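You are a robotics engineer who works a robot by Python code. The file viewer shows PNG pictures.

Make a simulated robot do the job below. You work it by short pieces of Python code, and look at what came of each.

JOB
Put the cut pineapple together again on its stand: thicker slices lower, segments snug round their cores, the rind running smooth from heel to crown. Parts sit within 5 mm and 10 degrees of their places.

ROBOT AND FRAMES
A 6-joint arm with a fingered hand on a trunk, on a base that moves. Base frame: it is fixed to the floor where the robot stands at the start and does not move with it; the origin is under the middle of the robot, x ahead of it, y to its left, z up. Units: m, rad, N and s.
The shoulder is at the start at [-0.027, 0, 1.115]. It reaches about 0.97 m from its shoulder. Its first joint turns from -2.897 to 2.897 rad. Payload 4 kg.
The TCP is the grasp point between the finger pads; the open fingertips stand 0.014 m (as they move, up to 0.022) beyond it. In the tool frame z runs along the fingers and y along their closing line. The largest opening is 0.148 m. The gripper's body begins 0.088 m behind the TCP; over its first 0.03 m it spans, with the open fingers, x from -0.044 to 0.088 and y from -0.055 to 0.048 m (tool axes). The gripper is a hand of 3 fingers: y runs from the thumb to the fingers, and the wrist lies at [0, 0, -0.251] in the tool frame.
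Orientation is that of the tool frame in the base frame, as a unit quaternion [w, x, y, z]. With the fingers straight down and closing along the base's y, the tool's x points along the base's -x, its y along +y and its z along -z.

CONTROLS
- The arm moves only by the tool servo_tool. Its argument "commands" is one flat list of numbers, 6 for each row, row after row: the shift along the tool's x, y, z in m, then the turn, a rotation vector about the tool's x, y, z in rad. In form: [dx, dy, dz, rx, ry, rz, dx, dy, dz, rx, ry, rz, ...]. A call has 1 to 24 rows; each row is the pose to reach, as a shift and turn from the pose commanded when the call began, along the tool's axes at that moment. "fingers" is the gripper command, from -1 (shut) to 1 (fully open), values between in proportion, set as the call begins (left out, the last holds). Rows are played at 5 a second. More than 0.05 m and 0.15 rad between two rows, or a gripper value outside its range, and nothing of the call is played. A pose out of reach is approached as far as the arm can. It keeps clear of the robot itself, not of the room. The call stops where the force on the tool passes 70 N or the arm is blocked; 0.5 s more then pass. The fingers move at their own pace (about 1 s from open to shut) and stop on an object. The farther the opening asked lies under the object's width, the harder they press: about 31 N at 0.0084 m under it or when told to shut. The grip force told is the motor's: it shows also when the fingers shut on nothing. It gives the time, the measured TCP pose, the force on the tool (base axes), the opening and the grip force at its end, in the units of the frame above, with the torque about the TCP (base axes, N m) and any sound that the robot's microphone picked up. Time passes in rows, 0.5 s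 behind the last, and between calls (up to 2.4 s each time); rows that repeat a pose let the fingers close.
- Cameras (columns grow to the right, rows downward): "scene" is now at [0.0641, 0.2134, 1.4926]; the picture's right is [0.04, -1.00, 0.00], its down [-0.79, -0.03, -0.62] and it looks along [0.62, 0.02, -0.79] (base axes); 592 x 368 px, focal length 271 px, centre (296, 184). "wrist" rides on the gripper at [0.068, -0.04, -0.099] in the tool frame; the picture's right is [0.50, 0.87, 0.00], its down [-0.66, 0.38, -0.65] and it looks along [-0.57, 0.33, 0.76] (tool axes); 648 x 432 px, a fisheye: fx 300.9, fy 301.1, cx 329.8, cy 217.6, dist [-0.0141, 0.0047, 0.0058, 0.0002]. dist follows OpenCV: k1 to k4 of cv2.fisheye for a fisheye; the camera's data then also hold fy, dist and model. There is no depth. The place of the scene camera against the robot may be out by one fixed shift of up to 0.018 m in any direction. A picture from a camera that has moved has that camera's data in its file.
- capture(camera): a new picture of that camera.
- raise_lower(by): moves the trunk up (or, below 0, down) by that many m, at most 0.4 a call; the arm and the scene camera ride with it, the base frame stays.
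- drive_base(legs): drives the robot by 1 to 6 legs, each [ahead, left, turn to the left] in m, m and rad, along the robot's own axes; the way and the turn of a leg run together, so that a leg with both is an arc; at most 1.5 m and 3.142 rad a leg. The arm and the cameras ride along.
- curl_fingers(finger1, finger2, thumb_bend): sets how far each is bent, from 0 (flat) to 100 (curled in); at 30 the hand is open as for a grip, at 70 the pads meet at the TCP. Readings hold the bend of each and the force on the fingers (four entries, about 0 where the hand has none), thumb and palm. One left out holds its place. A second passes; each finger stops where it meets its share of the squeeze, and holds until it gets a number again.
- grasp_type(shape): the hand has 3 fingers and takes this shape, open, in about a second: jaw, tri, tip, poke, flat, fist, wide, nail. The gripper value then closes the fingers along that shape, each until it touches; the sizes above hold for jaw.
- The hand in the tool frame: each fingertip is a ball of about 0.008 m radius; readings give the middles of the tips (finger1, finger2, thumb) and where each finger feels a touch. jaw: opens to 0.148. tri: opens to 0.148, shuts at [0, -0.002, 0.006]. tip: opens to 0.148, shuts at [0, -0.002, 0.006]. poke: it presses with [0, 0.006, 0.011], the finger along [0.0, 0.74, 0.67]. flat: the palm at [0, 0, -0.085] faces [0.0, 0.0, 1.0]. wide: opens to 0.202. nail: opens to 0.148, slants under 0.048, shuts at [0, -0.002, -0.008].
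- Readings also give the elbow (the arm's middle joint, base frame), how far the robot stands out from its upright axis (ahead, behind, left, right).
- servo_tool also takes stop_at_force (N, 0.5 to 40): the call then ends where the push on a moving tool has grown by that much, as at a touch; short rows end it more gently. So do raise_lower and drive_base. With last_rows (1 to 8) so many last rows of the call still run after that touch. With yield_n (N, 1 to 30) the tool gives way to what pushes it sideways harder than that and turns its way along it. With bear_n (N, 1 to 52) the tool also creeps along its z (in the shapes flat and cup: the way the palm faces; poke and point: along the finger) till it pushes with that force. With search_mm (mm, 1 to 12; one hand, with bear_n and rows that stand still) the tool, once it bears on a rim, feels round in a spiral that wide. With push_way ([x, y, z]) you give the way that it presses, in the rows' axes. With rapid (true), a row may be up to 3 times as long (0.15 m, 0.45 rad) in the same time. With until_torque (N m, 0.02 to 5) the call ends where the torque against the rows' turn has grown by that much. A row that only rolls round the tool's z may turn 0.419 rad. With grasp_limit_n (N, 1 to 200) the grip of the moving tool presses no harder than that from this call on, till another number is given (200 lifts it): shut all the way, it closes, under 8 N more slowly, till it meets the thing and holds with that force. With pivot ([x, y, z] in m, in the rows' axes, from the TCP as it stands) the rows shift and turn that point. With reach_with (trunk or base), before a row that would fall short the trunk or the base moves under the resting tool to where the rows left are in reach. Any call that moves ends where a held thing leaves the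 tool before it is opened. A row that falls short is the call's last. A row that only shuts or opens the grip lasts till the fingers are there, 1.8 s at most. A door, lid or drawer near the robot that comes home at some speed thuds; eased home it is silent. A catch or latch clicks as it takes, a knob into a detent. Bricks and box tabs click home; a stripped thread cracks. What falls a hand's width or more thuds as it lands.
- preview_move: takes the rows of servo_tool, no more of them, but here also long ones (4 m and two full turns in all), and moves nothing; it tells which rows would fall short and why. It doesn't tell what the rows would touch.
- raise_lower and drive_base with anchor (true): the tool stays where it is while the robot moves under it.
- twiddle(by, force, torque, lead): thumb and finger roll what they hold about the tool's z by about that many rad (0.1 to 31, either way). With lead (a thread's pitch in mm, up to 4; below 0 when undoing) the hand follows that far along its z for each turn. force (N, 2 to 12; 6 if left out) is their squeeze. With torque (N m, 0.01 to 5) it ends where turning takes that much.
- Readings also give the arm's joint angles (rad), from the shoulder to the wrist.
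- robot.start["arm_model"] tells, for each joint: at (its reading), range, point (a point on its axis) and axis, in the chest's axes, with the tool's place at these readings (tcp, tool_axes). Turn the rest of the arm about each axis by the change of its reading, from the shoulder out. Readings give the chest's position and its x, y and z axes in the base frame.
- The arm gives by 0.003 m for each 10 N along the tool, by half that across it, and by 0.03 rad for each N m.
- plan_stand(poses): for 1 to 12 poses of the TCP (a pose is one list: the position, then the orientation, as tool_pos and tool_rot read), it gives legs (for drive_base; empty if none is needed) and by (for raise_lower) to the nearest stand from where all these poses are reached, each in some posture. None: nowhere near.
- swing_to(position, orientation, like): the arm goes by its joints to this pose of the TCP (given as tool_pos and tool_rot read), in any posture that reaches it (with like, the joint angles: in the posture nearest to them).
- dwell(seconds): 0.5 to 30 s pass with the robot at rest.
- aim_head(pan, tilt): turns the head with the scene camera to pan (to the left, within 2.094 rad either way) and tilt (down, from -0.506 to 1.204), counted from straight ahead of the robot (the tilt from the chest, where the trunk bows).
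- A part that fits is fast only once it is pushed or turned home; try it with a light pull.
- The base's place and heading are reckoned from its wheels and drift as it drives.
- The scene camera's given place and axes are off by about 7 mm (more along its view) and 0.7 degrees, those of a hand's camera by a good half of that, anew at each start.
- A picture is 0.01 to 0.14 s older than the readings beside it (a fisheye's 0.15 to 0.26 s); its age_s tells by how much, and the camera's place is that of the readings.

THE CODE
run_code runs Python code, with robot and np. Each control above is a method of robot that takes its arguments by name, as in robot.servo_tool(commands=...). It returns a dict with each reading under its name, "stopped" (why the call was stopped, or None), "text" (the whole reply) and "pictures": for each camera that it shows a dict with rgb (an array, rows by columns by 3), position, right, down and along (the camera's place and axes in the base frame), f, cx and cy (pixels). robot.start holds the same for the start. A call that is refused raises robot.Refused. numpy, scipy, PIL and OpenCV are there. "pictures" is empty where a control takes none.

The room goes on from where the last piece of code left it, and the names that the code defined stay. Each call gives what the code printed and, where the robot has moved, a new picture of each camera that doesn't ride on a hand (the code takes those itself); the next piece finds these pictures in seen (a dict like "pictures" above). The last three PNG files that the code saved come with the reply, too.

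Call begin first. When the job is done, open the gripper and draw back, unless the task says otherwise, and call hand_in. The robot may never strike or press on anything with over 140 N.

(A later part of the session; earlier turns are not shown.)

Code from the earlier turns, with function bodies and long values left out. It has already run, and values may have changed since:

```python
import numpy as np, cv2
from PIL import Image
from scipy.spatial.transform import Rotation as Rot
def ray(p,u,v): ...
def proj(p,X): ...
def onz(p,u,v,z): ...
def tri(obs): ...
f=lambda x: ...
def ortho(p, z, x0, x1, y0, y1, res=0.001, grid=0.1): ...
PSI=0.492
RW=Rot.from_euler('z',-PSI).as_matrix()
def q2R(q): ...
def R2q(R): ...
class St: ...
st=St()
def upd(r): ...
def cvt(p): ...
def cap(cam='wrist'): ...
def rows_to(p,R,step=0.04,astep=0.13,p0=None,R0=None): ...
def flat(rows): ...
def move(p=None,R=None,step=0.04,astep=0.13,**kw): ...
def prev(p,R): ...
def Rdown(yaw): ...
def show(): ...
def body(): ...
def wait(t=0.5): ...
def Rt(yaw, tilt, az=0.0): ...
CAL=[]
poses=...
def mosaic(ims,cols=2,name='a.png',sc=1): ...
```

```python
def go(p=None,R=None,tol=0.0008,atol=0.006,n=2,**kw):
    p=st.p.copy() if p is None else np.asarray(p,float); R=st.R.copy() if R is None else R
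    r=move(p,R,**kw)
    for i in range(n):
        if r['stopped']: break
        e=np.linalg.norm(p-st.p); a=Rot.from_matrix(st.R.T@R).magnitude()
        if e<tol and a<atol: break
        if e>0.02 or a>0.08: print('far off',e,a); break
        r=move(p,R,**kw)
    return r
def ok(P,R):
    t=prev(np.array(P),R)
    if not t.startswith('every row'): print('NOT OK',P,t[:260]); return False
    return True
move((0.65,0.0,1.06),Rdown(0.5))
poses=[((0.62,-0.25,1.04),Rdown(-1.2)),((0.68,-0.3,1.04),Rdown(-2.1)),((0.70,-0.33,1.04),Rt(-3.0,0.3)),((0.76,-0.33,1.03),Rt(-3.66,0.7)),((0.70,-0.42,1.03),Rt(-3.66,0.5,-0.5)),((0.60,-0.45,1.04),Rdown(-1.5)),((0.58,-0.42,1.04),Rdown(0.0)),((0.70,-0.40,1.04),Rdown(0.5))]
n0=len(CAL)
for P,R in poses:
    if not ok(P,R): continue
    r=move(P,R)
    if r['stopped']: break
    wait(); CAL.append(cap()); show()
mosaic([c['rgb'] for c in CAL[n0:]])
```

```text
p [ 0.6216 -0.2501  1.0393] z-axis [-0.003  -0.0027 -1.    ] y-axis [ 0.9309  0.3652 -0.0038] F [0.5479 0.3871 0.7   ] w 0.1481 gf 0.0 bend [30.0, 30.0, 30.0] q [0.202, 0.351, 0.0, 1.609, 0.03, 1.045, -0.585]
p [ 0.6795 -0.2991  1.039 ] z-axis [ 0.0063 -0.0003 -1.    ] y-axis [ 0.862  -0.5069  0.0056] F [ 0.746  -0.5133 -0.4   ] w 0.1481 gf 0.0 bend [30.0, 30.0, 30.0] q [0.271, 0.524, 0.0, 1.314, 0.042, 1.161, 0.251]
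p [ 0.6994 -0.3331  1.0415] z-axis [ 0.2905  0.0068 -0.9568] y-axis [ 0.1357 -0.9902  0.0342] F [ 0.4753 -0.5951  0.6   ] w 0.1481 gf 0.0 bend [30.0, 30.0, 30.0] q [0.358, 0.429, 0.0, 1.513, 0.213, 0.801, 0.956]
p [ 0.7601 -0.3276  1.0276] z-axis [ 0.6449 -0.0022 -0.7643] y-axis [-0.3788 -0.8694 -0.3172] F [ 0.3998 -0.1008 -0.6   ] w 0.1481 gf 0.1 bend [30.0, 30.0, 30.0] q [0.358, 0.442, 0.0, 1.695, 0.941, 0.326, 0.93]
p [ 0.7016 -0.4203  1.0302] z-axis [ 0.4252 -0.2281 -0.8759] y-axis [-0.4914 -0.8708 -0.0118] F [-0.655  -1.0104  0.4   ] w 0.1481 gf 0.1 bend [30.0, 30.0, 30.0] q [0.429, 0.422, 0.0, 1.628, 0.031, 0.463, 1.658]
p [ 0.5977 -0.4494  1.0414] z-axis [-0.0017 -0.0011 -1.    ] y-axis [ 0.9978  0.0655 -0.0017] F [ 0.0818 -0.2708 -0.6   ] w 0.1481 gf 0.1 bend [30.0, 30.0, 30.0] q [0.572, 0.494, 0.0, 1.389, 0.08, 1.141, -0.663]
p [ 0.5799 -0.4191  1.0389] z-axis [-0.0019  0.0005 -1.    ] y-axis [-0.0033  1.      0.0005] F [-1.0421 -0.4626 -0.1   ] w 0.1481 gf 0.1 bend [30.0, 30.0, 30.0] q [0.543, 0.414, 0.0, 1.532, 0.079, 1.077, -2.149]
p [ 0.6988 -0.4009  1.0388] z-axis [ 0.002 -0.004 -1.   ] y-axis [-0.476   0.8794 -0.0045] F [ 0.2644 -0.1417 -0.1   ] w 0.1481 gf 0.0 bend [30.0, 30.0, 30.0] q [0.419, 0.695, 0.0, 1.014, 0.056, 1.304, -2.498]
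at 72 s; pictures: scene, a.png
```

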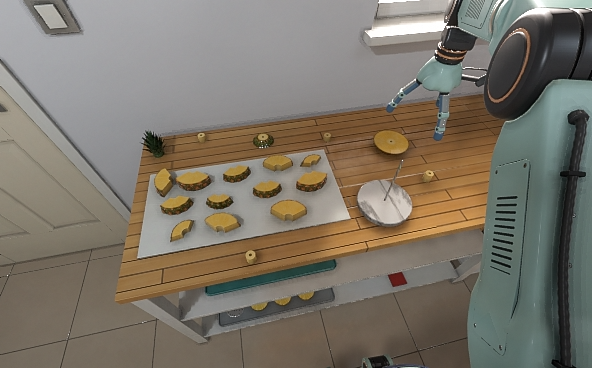

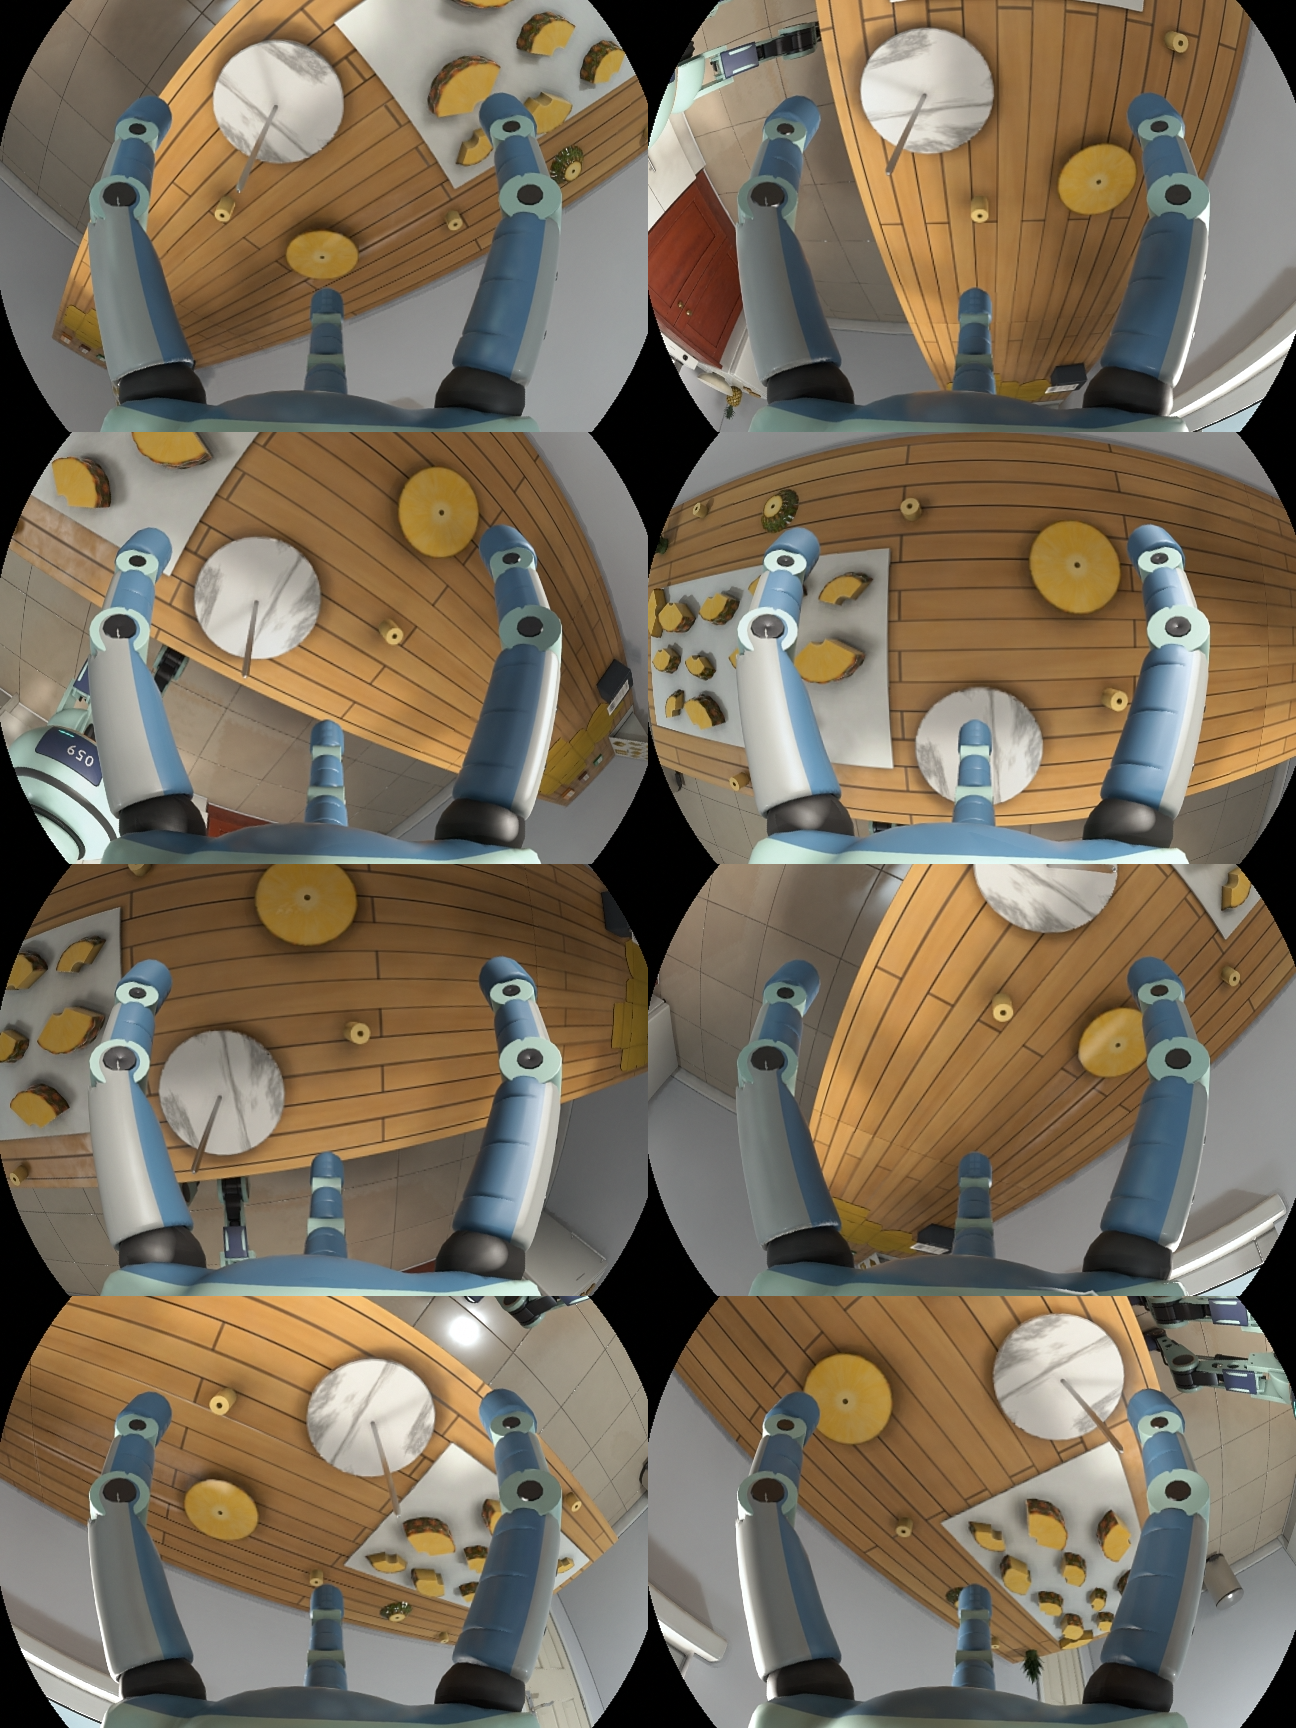

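```python
import pickle
from scipy.optimize import least_squares
# hand mask from the constant part of pictures
stack=np.stack([c['rgb'].astype(float) for c in CAL])
hm=np.zeros((432,648),np.uint8)
cv2.fillPoly(hm,[np.array([(140,88),(176,95),(176,135),(158,175),(156,225),(200,360),(212,395),(300,385),(304,285),(350,285),(352,385),(432,395),(447,360),(490,220),(492,170),(474,115),(482,86),(520,86),(542,120),(567,190),(567,260),(535,380),(548,432),(100,432),(104,380),(84,240),(84,190),(110,120)],np.int32)],255)
yy,xx=np.mgrid[:432,:648]
hm[np.hypot(xx-329.8,yy-217.6)>318]=255
def tool_mount(c):
    M=np.stack([c['right'],c['down'],c['along']],1)
    return c['tR'].T@(c['position']-c['tp']), c['tR'].T@M
for c in CAL[:14:2]:
    t,M=tool_mount(c); print(t,M[:,2],M[:,0])
def orth(p,z,x0,x1,y0,y1,res,img=None):
    xs=np.arange(x1,x0,-res); ys=np.arange(y1,y0,-res)
    X=np.stack(np.broadcast_arrays(xs[:,None],ys[None,:],z),-1)
    uv=proj(p,X).astype(np.float32)
    im=cv2.remap(p['rgb'] if img is None else img,uv[...,0],uv[...,1],cv2.INTER_CUBIC)
    return im,uv
BOX=(0.45,1.13,-0.8,0.5); RES=0.001
ims=[]
for c in CAL:
    im,uv=orth(c,0.755,*BOX,RES)
    m=cv2.remap(255-hm,uv[...,0],uv[...,1],cv2.INTER_NEAREST)
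    ims.append(im*(m[...,None]>0))
mosaic([ims[1],ims[6],ims[9],ims[12]],cols=1,sc=0.7)
```

```text
[ 0.0686 -0.0402 -0.0992] [-0.5652  0.3263  0.7577] [ 0.4996  0.8663 -0.0004]
[ 0.0684 -0.039  -0.0986] [-0.5656  0.3262  0.7575] [ 0.4983  0.867  -0.0013]
[ 0.068  -0.0401 -0.0995] [-0.5657  0.3268  0.757 ] [0.5009 0.8656 0.0006]
[ 0.0681 -0.0394 -0.0986] [-0.5666  0.3262  0.7567] [0.4999 0.8661 0.001 ]
[ 0.0688 -0.0413 -0.0983] [-0.5671  0.3286  0.7553] [ 0.5003  0.8658 -0.0011]
[ 0.0676 -0.0401 -0.0998] [-0.568   0.3288  0.7545] [ 0.4984  0.8669 -0.0026]
[ 0.0687 -0.0385 -0.0993] [-0.5667  0.3235  0.7578] [0.5008 0.8655 0.0051]
at 72 s; pictures: a.png
```

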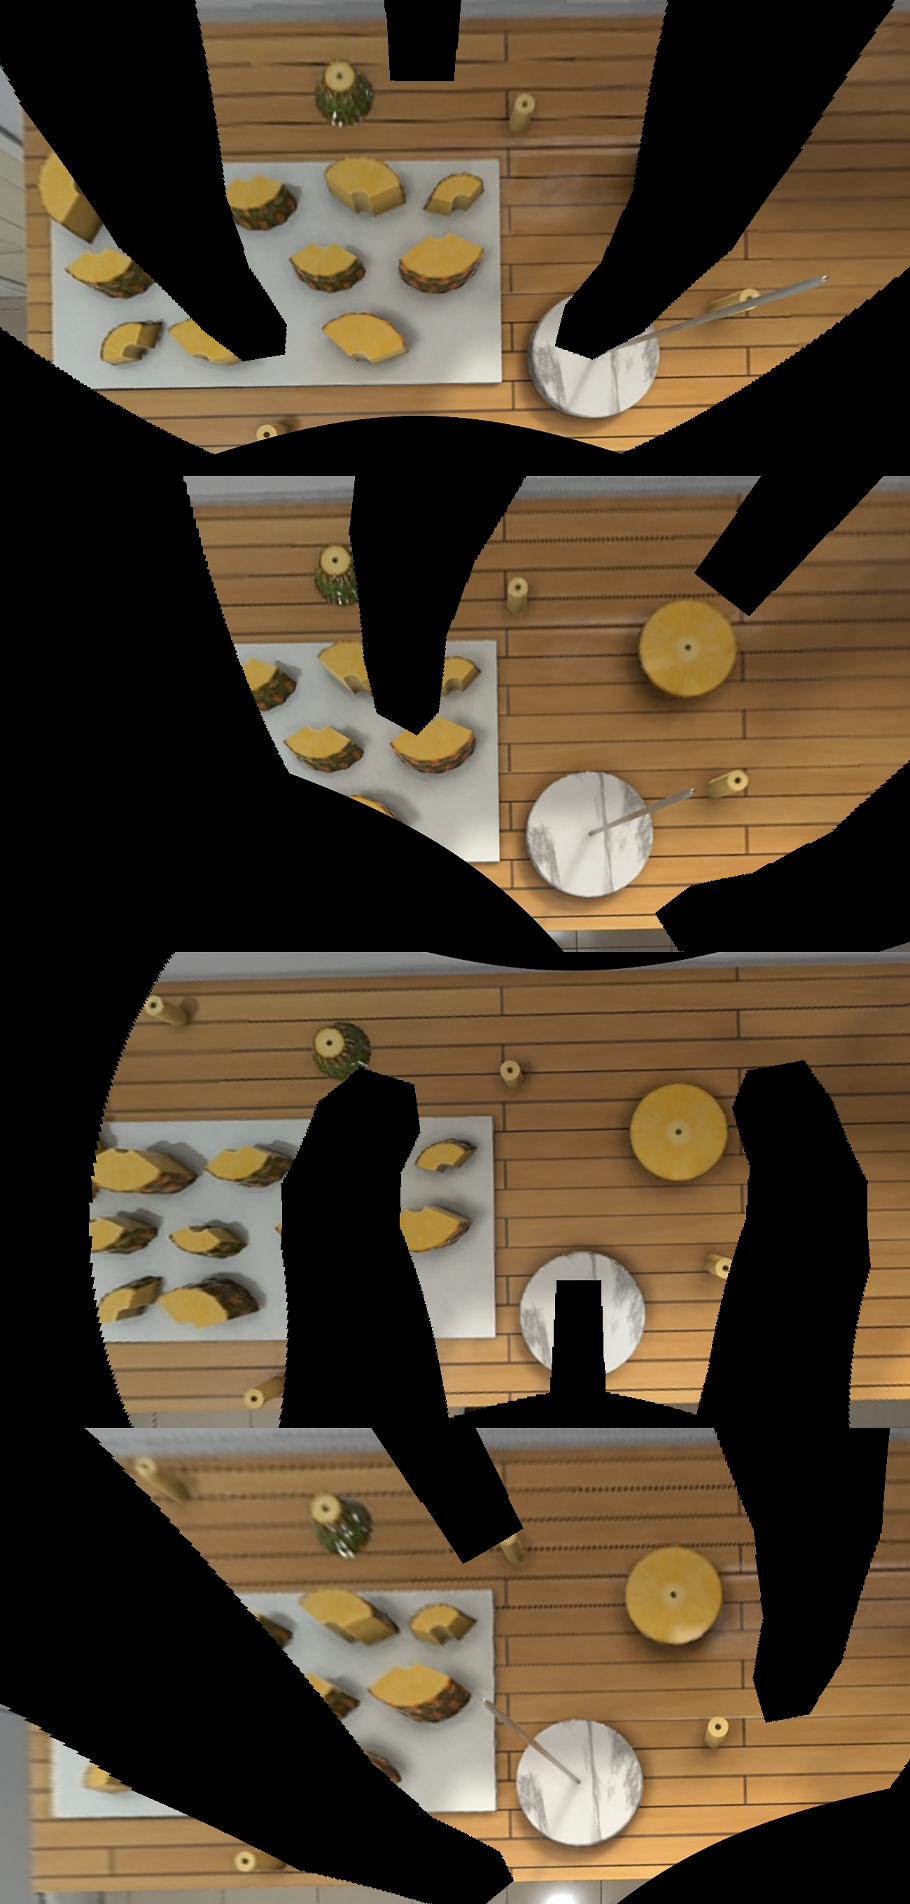

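```python
T0=np.array([0.068,-0.0397,-0.099]); 
_r=np.array([0.5,0.866,0.]); _a=np.array([-0.5662,0.3267,0.7567]); _a/=np.linalg.norm(_a); _r=_r-_a*(_r@_a); _r/=np.linalg.norm(_r)
M0=np.stack([_r,np.cross(_a,_r),_a],1)
def toolpose(c):
    # mean of the tool reading and the one implied by the camera's reading
    M=np.stack([c['right'],c['down'],c['along']],1) if 'raw' not in c else c['raw'][1]
    pos=c['position'] if 'raw' not in c else c['raw'][0]
    R2=Rot.from_matrix(M@M0.T).as_matrix(); p2=pos-R2@T0
    return p2,R2
def withpose(c,p,R,mount):
    q=dict(c)
    if 'raw' not in q: q['raw']=(c['position'].copy(),np.stack([c['right'],c['down'],c['along']],1))
    M=R@M0@Rot.from_rotvec(mount[3:6]).as_matrix()
    q['position']=p+R@(T0+mount[:3]); q['right'],q['down'],q['along']=M.T
    return q
for c in CAL:
    p2,R2=toolpose(c); print((p2-c['tp'])*1000,Rot.from_matrix(R2@c['tR'].T).as_rotvec()*1000)
def patch(c,X,half,res=0.001):
    n=int(round(half/res)); g=(np.arange(-n,n+1))*res
    P=np.stack(np.broadcast_arrays(X[0]-g[:,None],X[1]-g[None,:],X[2]),-1)
    uv=proj(c,P).astype(np.float32)
    im=cv2.remap(c['rgb'],uv[...,0],uv[...,1],cv2.INTER_CUBIC)
    m=cv2.remap(255-hm,uv[...,0],uv[...,1],cv2.INTER_NEAREST)>0
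    return im,m
def gray(im):
    g=np.log(im.astype(np.float32).mean(-1)+10); return cv2.GaussianBlur(g,(0,0),1.0)-cv2.GaussianBlur(g,(0,0),6)
def match(cr,c,X,half=0.024,srch=0.016):
    t,m=patch(cr,X,half); b,mb=patch(c,X,half+srch)
    k=int(round(srch/0.001))
    if not m.all() or mb[k:-k,k:-k].mean()<0.97: return None
    r=cv2.matchTemplate(gray(b),gray(t),cv2.TM_CCOEFF_NORMED)
    i,j=np.unravel_index(r.argmax(),r.shape)
    if r[i,j]<0.6 or i in(0,r.shape[0]-1) or j in(0,r.shape[1]-1): return None
    di=0.5*(r[i-1,j]-r[i+1,j])/(r[i-1,j]-2*r[i,j]+r[i+1,j]); dj=0.5*(r[i,j-1]-r[i,j+1])/(r[i,j-1]-2*r[i,j]+r[i,j+1])
    return proj(c,X+np.array([-(i+di-k)*0.001,-(j+dj-k)*0.001,0])),r[i,j]
pts=[(502,1000),(505,1168),(507,1226),(508,1283),(510,1340),(738,1080),(740,1192),(742,1250),(745,1360),(492,1117),(495,1336),(512,1395),(743,1305),(55,1343),(112,1388)]
FX=[np.array([1.13-(r-952)/700,0.5-c/700,0.755]) for c,r in pts]
def getobs(views,FX,srch=0.016):
    obs=[]
    for k,X in enumerate(FX):
        cand=[(np.linalg.norm(c['position']-X)**2/(c['position'][2]-X[2]),i) for i,c in enumerate(views) if patch(c,X,0.024)[1].all()]
        if len(cand)<2: continue
        ref=min(cand)[1]
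        for dd,i in cand:
            if dd>1.1: continue
            m=match(views[ref],views[i],X,srch=srch)
            if m is not None: obs.append((i,k,m[0],m[1]))
    return obs
obs=getobs(CAL,FX); print(len(obs),np.bincount([o[0] for o in obs]),np.bincount([o[1] for o in obs]))
def darkdot(c,X,rad=9):
    u,v=proj(c,X)
    if not(rad+4<u<648-rad-4 and rad+4<v<432-rad-4) or hm[int(v),int(u)]: return None
    g=c['rgb'].astype(np.float32)[...,:2].mean(-1); d=cv2.GaussianBlur(g,(0,0),3.0)-cv2.GaussianBlur(g,(0,0),1.2)
    u0,v0=int(round(u)),int(round(v)); w=d[v0-rad:v0+rad+1,u0-rad:u0+rad+1]
    i,j=np.unravel_index(w.argmax(),w.shape); i+=v0-rad; j+=u0-rad
    if d[i,j]<12: return None
    di=0.5*(d[i-1,j]-d[i+1,j])/(d[i-1,j]-2*d[i,j]+d[i+1,j]); dj=0.5*(d[i,j-1]-d[i,j+1])/(d[i,j-1]-2*d[i,j]+d[i,j+1])
    return np.array([j+dj,i+di])
HX=[tri([(CAL[6],322,257),(CAL[7],1098-648,182),(CAL[9],1077-648,565-432),(CAL[12],220,1512-1296)])[0],
    tri([(CAL[6],222,211),(CAL[7],979-648,215),(CAL[10],360,1033-864),(CAL[12],220,1405-1296)])[0],
    tri([(CAL[6],455,222),(CAL[7],1180-648,43),(CAL[9],909-648,507-432),(CAL[13],903-648,1531-1296)])[0],
    tri([(CAL[1],1035-648,285),(CAL[4],72,888-864),(CAL[9],773-648,507-432)])[0],
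    tri([(CAL[4],476,1047-864),(CAL[5],1061-648,1178-864),(CAL[1],1162-648,5)])[0],
    tri([(CAL[4],70,1056-864),(CAL[5],768-648,910-864),(CAL[2],432,746-432)])[0]]
print(np.array(HX))
```

```text
[-0.7002 -0.5417  0.0761] [-0.3029  1.4705 -0.3392]
[ 0.4538 -0.0819  0.7379] [0.9457 0.2292 1.021 ]
[-0.1287  0.8432 -0.4602] [ 1.4264  1.0687 -1.8376]
[-1.3862  0.7376  0.0472] [ 0.1003 -0.1479  2.7353]
[ 0.4067 -0.1191  0.4844] [-0.3341 -0.6139  1.1028]
[-1.2939  0.2668  0.8923] [ 0.6429  1.3036 -0.8006]
[ 0.1756  0.1607 -0.3445] [-0.6749  0.3784 -0.0606]
[ 0.9703 -1.0846 -1.1242] [-1.9172 -0.6044 -0.2437]
[ 0.6465  1.4549 -0.351 ] [-2.3397  0.9842 -0.2727]
[ 0.7541 -0.3053 -0.1397] [-0.8669  0.9722  1.9768]
[-0.8915  0.5889  0.6419] [-1.6099  2.7291 -3.47  ]
[-0.0581  0.7807  0.2339] [-1.64    1.6032 -0.7699]
[-0.5985  0.7206  0.1618] [-5.0814 -1.1236  1.0636]
[-0.3731  0.2276  0.6244] [ 1.4972 -0.2404  2.7496]
71 [6 7 1 2 1 5 7 4 5 7 5 7 8 6] [3 7 8 8 6 1 5 3 4 9 7 1 7 1 1]
[[ 0.8633 -0.461   0.7821]
 [ 0.6828 -0.5173  0.7881]
 [ 0.949  -0.2348  0.7747]
 [ 0.9847  0.0078  0.7795]
 [ 0.5131  0.1015  0.7861]
 [ 1.0395  0.2428  0.7783]]
at 72 s; pictures: none, as the robot has not moved
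```

```python
def prior(c):
    p2,R2=toolpose(c)
    dR=Rot.from_matrix(R2@c['tR'].T).as_rotvec()
    return (p2+c['tp'])/2, Rot.from_rotvec(dR/2).as_matrix()@c['tR']
def BA(views,obs,FX,hobs,HX,mount0,sp=0.0005,sa=0.0012,fixmount=False,zt0=0.752):
    pri=[prior(c) for c in views]; nv=len(views); nf=len(FX); nh=len(HX)
    def unpack(x):
        m=x[:6] if not fixmount else mount0; zt=x[6]; d=x[7:7+6*nv].reshape(nv,6); F=x[7+6*nv:7+6*nv+2*nf].reshape(nf,2); H=x[7+6*nv+2*nf:].reshape(nh,3)
        V=[withpose(c,pri[i][0]+d[i,:3],Rot.from_rotvec(d[i,3:]).as_matrix()@pri[i][1],m) for i,c in enumerate(views)]
        return m,zt,d,np.c_[F,np.full(nf,zt)],H,V
    def res(x):
        m,zt,d,F,H,V=unpack(x)
        r=[(proj(V[i],F[k])-uv)/0.35 for i,k,uv,_ in obs]+[(proj(V[i],H[k])-uv)/0.3 for i,k,uv in hobs]
        return np.r_[np.ravel(r),(d[:,:3]/sp).ravel(),(d[:,3:]/sa).ravel(),x[:3]/0.005,x[3:6]/0.01,(F[:,:2]-np.array(FX)[:,:2]).ravel()/0.1]
    x0=np.r_[mount0,zt0,np.zeros(6*nv),np.array(FX)[:,:2].ravel(),np.array(HX).ravel()]
    so=least_squares(res,x0,loss='soft_l1',f_scale=2,x_scale=0.001)
    m,zt,d,F,H,V=unpack(so.x)
    n=2*(len(obs)+len(hobs)); rr=so.fun[:n]*0.35
    cov=np.linalg.pinv(so.jac.T@so.jac)
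    print('mount',m,'sd',np.sqrt(np.diag(cov))[:7],'zt',zt,'px med',np.median(abs(rr)),'max',abs(rr).max(),'pose rms',d[:,:3].std(),d[:,3:].std())
    return m,zt,d,F,H,V
hobs=[]
for k,X in enumerate(HX):
    for i,c in enumerate(CAL):
        if np.linalg.norm(c['position']-X)>0.6: continue
        uv=darkdot(c,X,6)
        if uv is not None: hobs.append((i,k,uv))
print(len(hobs))
MOUNT,ZT,d,F,H,V=BA(CAL,obs,FX,hobs,HX,np.zeros(6))
obs=getobs(V,list(F),srch=0.005); hobs=[]
for k,X in enumerate(H):
    for i,c in enumerate(V):
        if np.linalg.norm(c['position']-X)>0.6: continue
        uv=darkdot(c,X,2)
        if uv is not None: hobs.append((i,k,uv))
print(len(obs),len(hobs))
MOUNT,ZT,d,F,H,V=BA(CAL,obs,list(F),hobs,list(H),MOUNT)
print(H); print(d*1000)
```

```text
35
mount [ 0.0019  0.0045 -0.0026 -0.0005 -0.0064  0.002 ] sd [0.0004 0.0004 0.0011 0.0009 0.001  0.0009 0.0013] zt 0.7636798312103448 px med 0.1056943256899956 max 1.051149127751529 pose rms 0.00031245368872720084 0.0007917865742999536
70 34
mount [ 0.0017  0.0044 -0.0025 -0.0006 -0.006   0.0021] sd [0.0004 0.0004 0.0011 0.0009 0.001  0.0009 0.0013] zt 0.763857098810194 px med 0.09856370664519432 max 0.8582396362383804 pose rms 0.0002974947857682501 0.0007259150551331177
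[[ 0.8609 -0.4595  0.7886]
 [ 0.6833 -0.5162  0.7965]
 [ 0.9465 -0.2368  0.7835]
 [ 0.9858  0.0077  0.7818]
 [ 0.5132  0.1001  0.7913]
 [ 1.0331  0.237   0.7884]]
[[ 0.3722  0.1098  0.2141  0.0678 -0.5764  0.4048]
 [-0.0561  0.1077 -0.5815 -0.4964  1.7261  0.7329]
 [-0.5893  0.348  -0.6171  1.0337  0.5443 -1.2861]
 [ 0.0572 -0.1667  0.3205 -0.4966 -0.4789  0.1953]
 [-0.0266 -0.006   0.1776  0.0992  0.0018 -0.1687]
 [ 0.3428 -0.2245 -0.3517 -0.1047 -0.441   0.4546]
 [ 0.1987  0.1624  0.208   0.5501 -0.8278 -0.7112]
 [-0.1842 -0.2845  0.5143 -0.9854  0.0149 -0.2409]
 [-0.3923  0.2189  0.1059  0.1798  0.737   0.0257]
 [-0.055   0.1624  0.3269  0.4642 -0.7166 -0.7101]
 [-0.3172 -0.1541  0.2808 -0.4207  0.5358 -1.4797]
 [ 0.3369  0.1388 -0.0551  0.1637 -0.8268  0.13  ]
 [ 0.5207 -0.3826 -0.3651 -0.9415 -0.6237  0.3053]
 [-0.2172 -0.0443 -0.2907 -0.4276 -0.1142  2.1815]]
at 72 s; pictures: none, as the robot has not moved
```

```python
def cal(c):
    p,R=prior(c); q=withpose(c,p,R,MOUNT); q['tp2']=p; q['tR2']=R; return q
def wcap(t=0.5):
    if t: wait(t)
    return cal(cap())
def merged(views,z,box,res,pw=6):
    acc=0;ws=0
    for c in views:
        im,uv=orth(c,z,*box,res)
        m=cv2.remap(255-hm,uv[...,0],uv[...,1],cv2.INTER_NEAREST)>0
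        xs=np.arange(box[1],box[0],-res); ys=np.arange(box[3],box[2],-res)
        d2=(xs[:,None]-c['position'][0])**2+(ys[None,:]-c['position'][1])**2+(c['position'][2]-z)**2
        w=m*((c['position'][2]-z)/d2)**pw
        acc=acc+im*w[...,None]; ws=ws+w
    return (acc/(ws[...,None]+1e-9)).astype(np.uint8)
def gridon(im,box,res,grid=0.1):
    x0,x1,y0,y1=box; im=im.copy()
    for gx in np.arange(np.ceil(x0/grid)*grid,x1,grid):
        r=int(round((x1-gx)/res)); cv2.putText(im,'%.2f'%gx,(2,r+4),0,0.4,(255,0,0),1)
        for gy in np.arange(np.ceil(y0/grid)*grid,y1,grid):
            c=int(round((y1-gy)/res)); cv2.drawMarker(im,(c,r),(0,0,255),cv2.MARKER_CROSS,6,1)
    for gy in np.arange(np.ceil(y0/grid)*grid,y1,grid):
        c=int(round((y1-gy)/res)); cv2.putText(im,'%.2f'%gy,(c-14,12),0,0.4,(255,0,0),1)
    return im
box=(0.44,1.14,-0.7,0.52)
Image.fromarray(gridon(merged(V,ZT,box,0.0008,12),box,0.0008)).save('a.png')
print(tri([(V[6],275,106),(V[7],924-648,95),(V[8],256,602-432),(V[10],220,1098-864),(V[12],373,1424-1296),(V[13],1063-648,1381-1296)]))
print(tri([(V[6],238,190),(V[7],888-648,174),(V[8],246,677-432),(V[10],195,1171-864),(V[12],397,1515-1296),(V[13],1122-648,1451-1296)]))
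```

```text
(array([ 0.6174, -0.3319,  0.7844]), [array([-0.2,  0.8]), array([-0.6,  0.1]), array([-0.3,  0.1]), array([-1. , -0.6]), array([-0.3, -0.9]), array([-0.1,  0.3])])
(array([ 0.6177, -0.3332,  0.9633]), [array([-1.9,  0.7]), array([-1.4,  0.3]), array([-1.2, -0.9]), array([-1.4,  0. ]), array([-0.6, -0.4]), array([-2.2, -0.2])])
at 72 s; pictures: a.png
```

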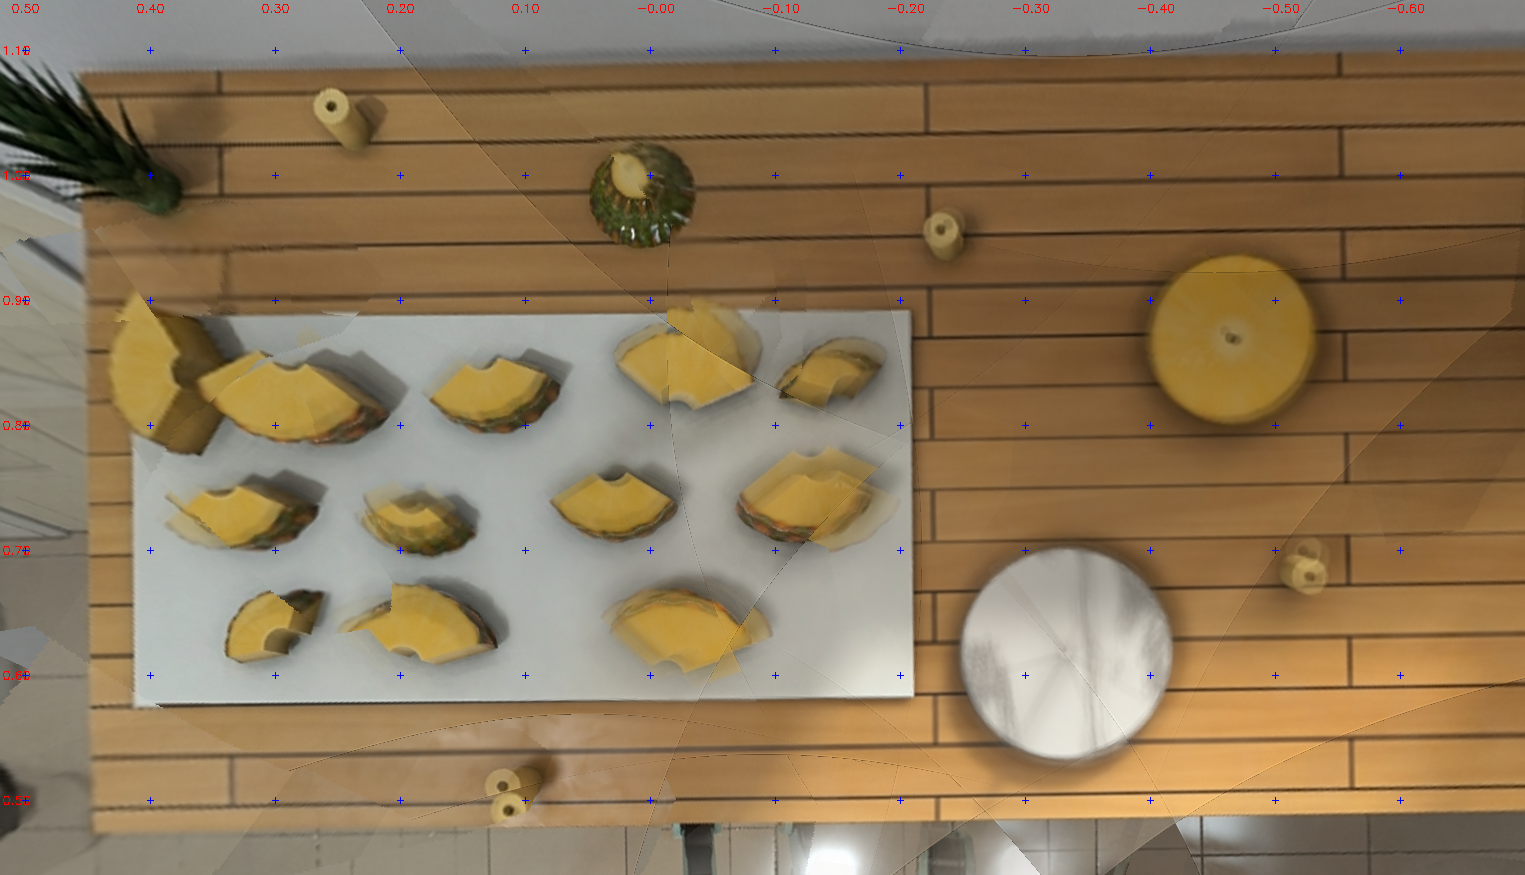

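```python
move((0.6,-0.3,1.12),Rdown(-0.52)); move((0.58,-0.15,1.12))
def basepos():
    r=st.r; return np.r_[RW[:2,:2]@np.array(r['robot x, y, heading'][:2]),r['robot x, y, heading'][2]-PSI]
def drive(a,b,h=0.0,**kw):
    x=basepos(); d=np.array([a,b])-x[:2]; c,s_=np.cos(x[2]),np.sin(x[2])
    r=upd(robot.drive_base(legs=[[float(c*d[0]+s_*d[1]),float(-s_*d[0]+c*d[1]),float(h-x[2])]],**kw)); body(); return r
drive(0.19,0.2)
SV=[]
poses=[((0.62,0.28,0.90),Rdown(-0.52)),((0.72,0.30,0.88),Rdown(-0.52)),((0.82,0.30,0.88),Rdown(-0.52)),((0.80,0.30,0.88),Rdown(-2.1)),((0.70,0.28,0.88),Rdown(-2.1)),((0.70,0.25,0.88),Rdown(-3.66)),((0.84,0.25,0.88),Rt(-3.66,0.4))]
for P,R in poses:
    if not ok(P,R): continue
    r=move(P,R)
    if r['stopped']: break
    SV.append(wcap()); show()
mosaic([c['rgb'] for c in SV])
```

```text
base [0.1899 0.2055] 0.002 chest [0.1332 0.2037 1.1213] pitch 0.141 out [0.539, 0.282, 0.349, 0.26] travel [-0.268, 0.049]
p [0.6198 0.2754 0.9001] z-axis [ 0.  0. -1.] y-axis [0.4986 0.8668 0.    ] F [-0.0346  0.3589 -0.1   ] w 0.1481 gf 0.1 bend [30.0, 30.0, 30.0] q [-0.162, 0.431, 0.0, 1.96, -0.038, 0.613, -0.855]
p [0.7211 0.3037 0.8785] z-axis [ 0.  0. -1.] y-axis [0.4986 0.8668 0.    ] F [ 0.6832  0.428  -0.1   ] w 0.1481 gf 0.0 bend [30.0, 30.0, 30.0] q [-0.18, 0.67, 0.0, 1.555, -0.035, 0.778, -0.846]
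p [0.8183 0.2994 0.8818] z-axis [ 0.0018 -0.001  -1.    ] y-axis [0.4882 0.8727 0.    ] F [-0.3998  0.1008 -0.4   ] w 0.1481 gf 0.2 bend [30.0, 30.0, 30.0] q [-0.147, 0.909, 0.0, 1.044, -0.026, 1.049, -0.899]
p [0.802  0.3012 0.8799] z-axis [-0.003   0.0033 -1.    ] y-axis [ 0.862  -0.5069 -0.0043] F [-0.1227  0.4061  0.2   ] w 0.1481 gf 0.1 bend [30.0, 30.0, 30.0] q [-0.154, 0.862, 0.0, 1.15, -0.021, 0.993, 0.696]
p [0.6991 0.2802 0.8813] z-axis [ 0.0016 -0.0058 -1.    ] y-axis [ 0.862  -0.5069  0.0043] F [-0.9258 -1.0922  0.6   ] w 0.1481 gf 0.0 bend [30.0, 30.0, 30.0] q [-0.145, 0.613, 0.0, 1.667, -0.038, 0.723, 0.703]
p [0.6987 0.2495 0.8784] z-axis [-0.0025  0.0037 -1.    ] y-axis [-0.4899 -0.8718 -0.002 ] F [-0.765  -0.1573 -0.3   ] w 0.1481 gf 0.2 bend [30.0, 30.0, 30.0] q [-0.086, 0.613, 0.0, 1.674, -0.01, 0.719, 2.178]
p [0.8415 0.2497 0.8811] z-axis [ 0.3902 -0.0039 -0.9207] y-axis [-0.4603 -0.8669 -0.1914] F [-0.0346  0.3589 -0.4   ] w 0.1481 gf 0.0 bend [30.0, 30.0, 30.0] q [-0.08, 0.731, 0.0, 1.487, -0.12, 0.386, 2.271]
at 95 s; pictures: scene, a.png
```

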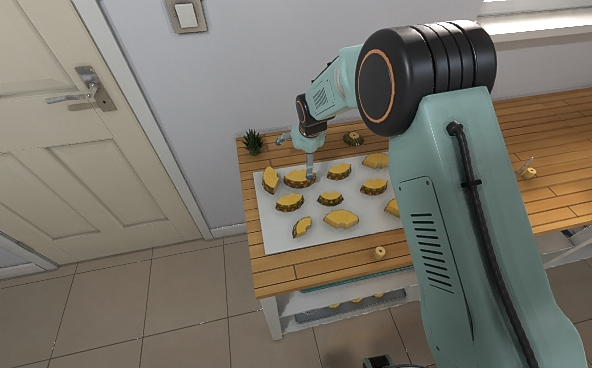

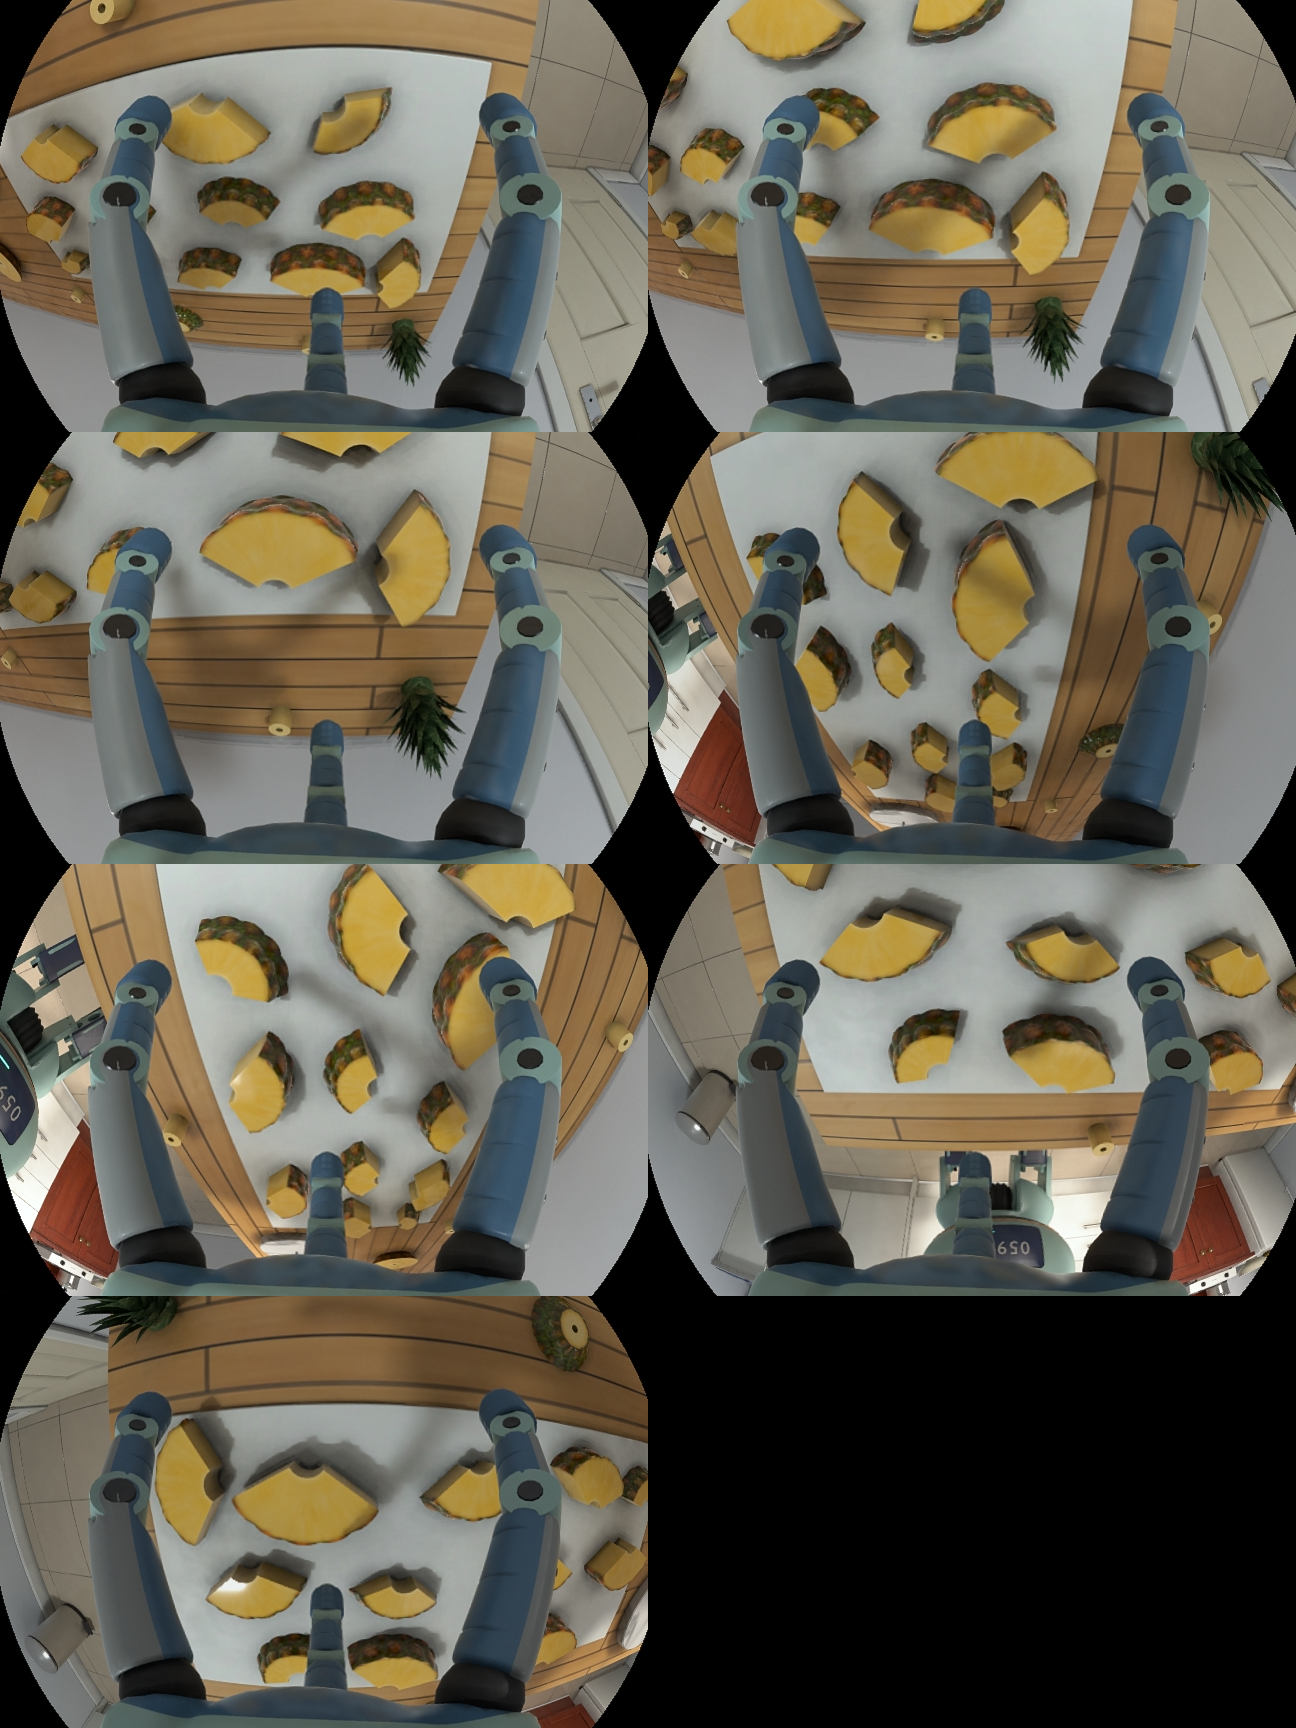

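```python
n0=len(SV)
poses=[((0.92,0.27,0.95),Rt(-3.66,0.8)),((0.94,0.12,0.93),Rt(-3.66,0.9,-0.1)),((0.82,0.12,0.88),Rt(-3.66,0.4)),((0.68,0.12,0.88),Rdown(-3.66)),((0.55,0.12,0.88),Rdown(-3.0)),((0.70,0.12,0.88),Rdown(-2.1)),((0.60,0.12,0.88),Rdown(-0.52)),((0.75,0.12,0.88),Rdown(-0.52)),((0.88,0.12,0.88),Rt(-0.52,0.2)),((0.90,0.30,0.88),Rt(-0.52,0.2))]
for P,R in poses:
    if not ok(P,R): continue
    r=move(P,R)
    if r['stopped']: break
    SV.append(wcap()); show()
mosaic([c['rgb'] for c in SV[n0:]],cols=3)
```

```text
NOT OK (0.92, 0.27, 0.95) would fall short: row 1 (row 1: joint 6 at its end (1 is at the shoulder); short by 0.01 m and 0.052 rad; another posture of the arm reaches the last pose; with reach_with the robot looks for a place from which the rows are in reach)
fingertips at the last pos
NOT OK (0.94, 0.12, 0.93) would fall short: row 1 (row 1: joint 6 at its end (1 is at the shoulder); short by 0.042 m and 0.14 rad; another posture of the arm reaches the last pose; with reach_with the robot looks for a place from which the rows are in reach)
fingertips at the last pos
p [0.8183 0.12   0.8806] z-axis [ 0.3935 -0.0002 -0.9193] y-axis [-0.454  -0.8696 -0.1942] F [-0.1826 -0.129  -0.4   ] w 0.1481 gf 0.0 bend [30.0, 30.0, 30.0] q [0.15, 0.695, 0.0, 1.571, 0.229, 0.347, 1.745]
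p [0.6825 0.1208 0.8799] z-axis [-0.0043  0.0047 -1.    ] y-axis [-0.4969 -0.8678 -0.0019] F [0.3307 0.617  0.5   ] w 0.1481 gf 0.0 bend [30.0, 30.0, 30.0] q [0.162, 0.585, 0.0, 1.728, 0.042, 0.696, 1.897]
p [0.5478 0.1188 0.878 ] z-axis [ 0.002  -0.0003 -1.    ] y-axis [ 0.1403 -0.9901  0.0006] F [ 0.3935 -0.3243  0.    ] w 0.1481 gf 0.1 bend [30.0, 30.0, 30.0] q [0.216, 0.368, 0.0, 2.203, 0.068, 0.431, 1.154]
p [0.7003 0.1198 0.8804] z-axis [ 0.0022 -0.0077 -1.    ] y-axis [ 0.8634 -0.5045  0.0058] F [-0.3053  0.2771  0.2   ] w 0.1481 gf 0.1 bend [30.0, 30.0, 30.0] q [0.154, 0.614, 0.0, 1.658, 0.023, 0.726, 0.361]
p [0.5997 0.1208 0.8801] z-axis [ 0.0004  0.0089 -1.    ] y-axis [0.5021 0.8648 0.0079] F [ 1.3693 -0.6204 -0.9   ] w 0.1481 gf 0.1 bend [30.0, 30.0, 30.0] q [0.192, 0.443, 0.0, 2.028, 0.066, 0.538, -1.292]
p [0.7487 0.1193 0.8774] z-axis [-0.001  -0.0018 -1.    ] y-axis [ 0.4951  0.8688 -0.002 ] F [-0.617   0.3307  0.2   ] w 0.1481 gf 0.1 bend [30.0, 30.0, 30.0] q [0.143, 0.728, 0.0, 1.436, 0.024, 0.841, -1.211]
p [0.8812 0.1235 0.8822] z-axis [ 0.1932 -0.0042 -0.9812] y-axis [0.4846 0.8699 0.0917] F [ 1.3094 -1.1556  0.    ] w 0.1481 gf 0.1 bend [30.0, 30.0, 30.0] q [0.119, 0.962, 0.0, 0.951, 0.045, 0.897, -1.194]
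p [0.9031 0.2983 0.882 ] z-axis [ 0.2047  0.0002 -0.9788] y-axis [0.4865 0.8677 0.1019] F [ 0.2581 -0.3652  0.3   ] w 0.1481 gf 0.1 bend [30.0, 30.0, 30.0] q [-0.14, 1.042, 0.0, 0.785, -0.056, 0.972, -0.888]
at 112 s; pictures: scene, a.png
```

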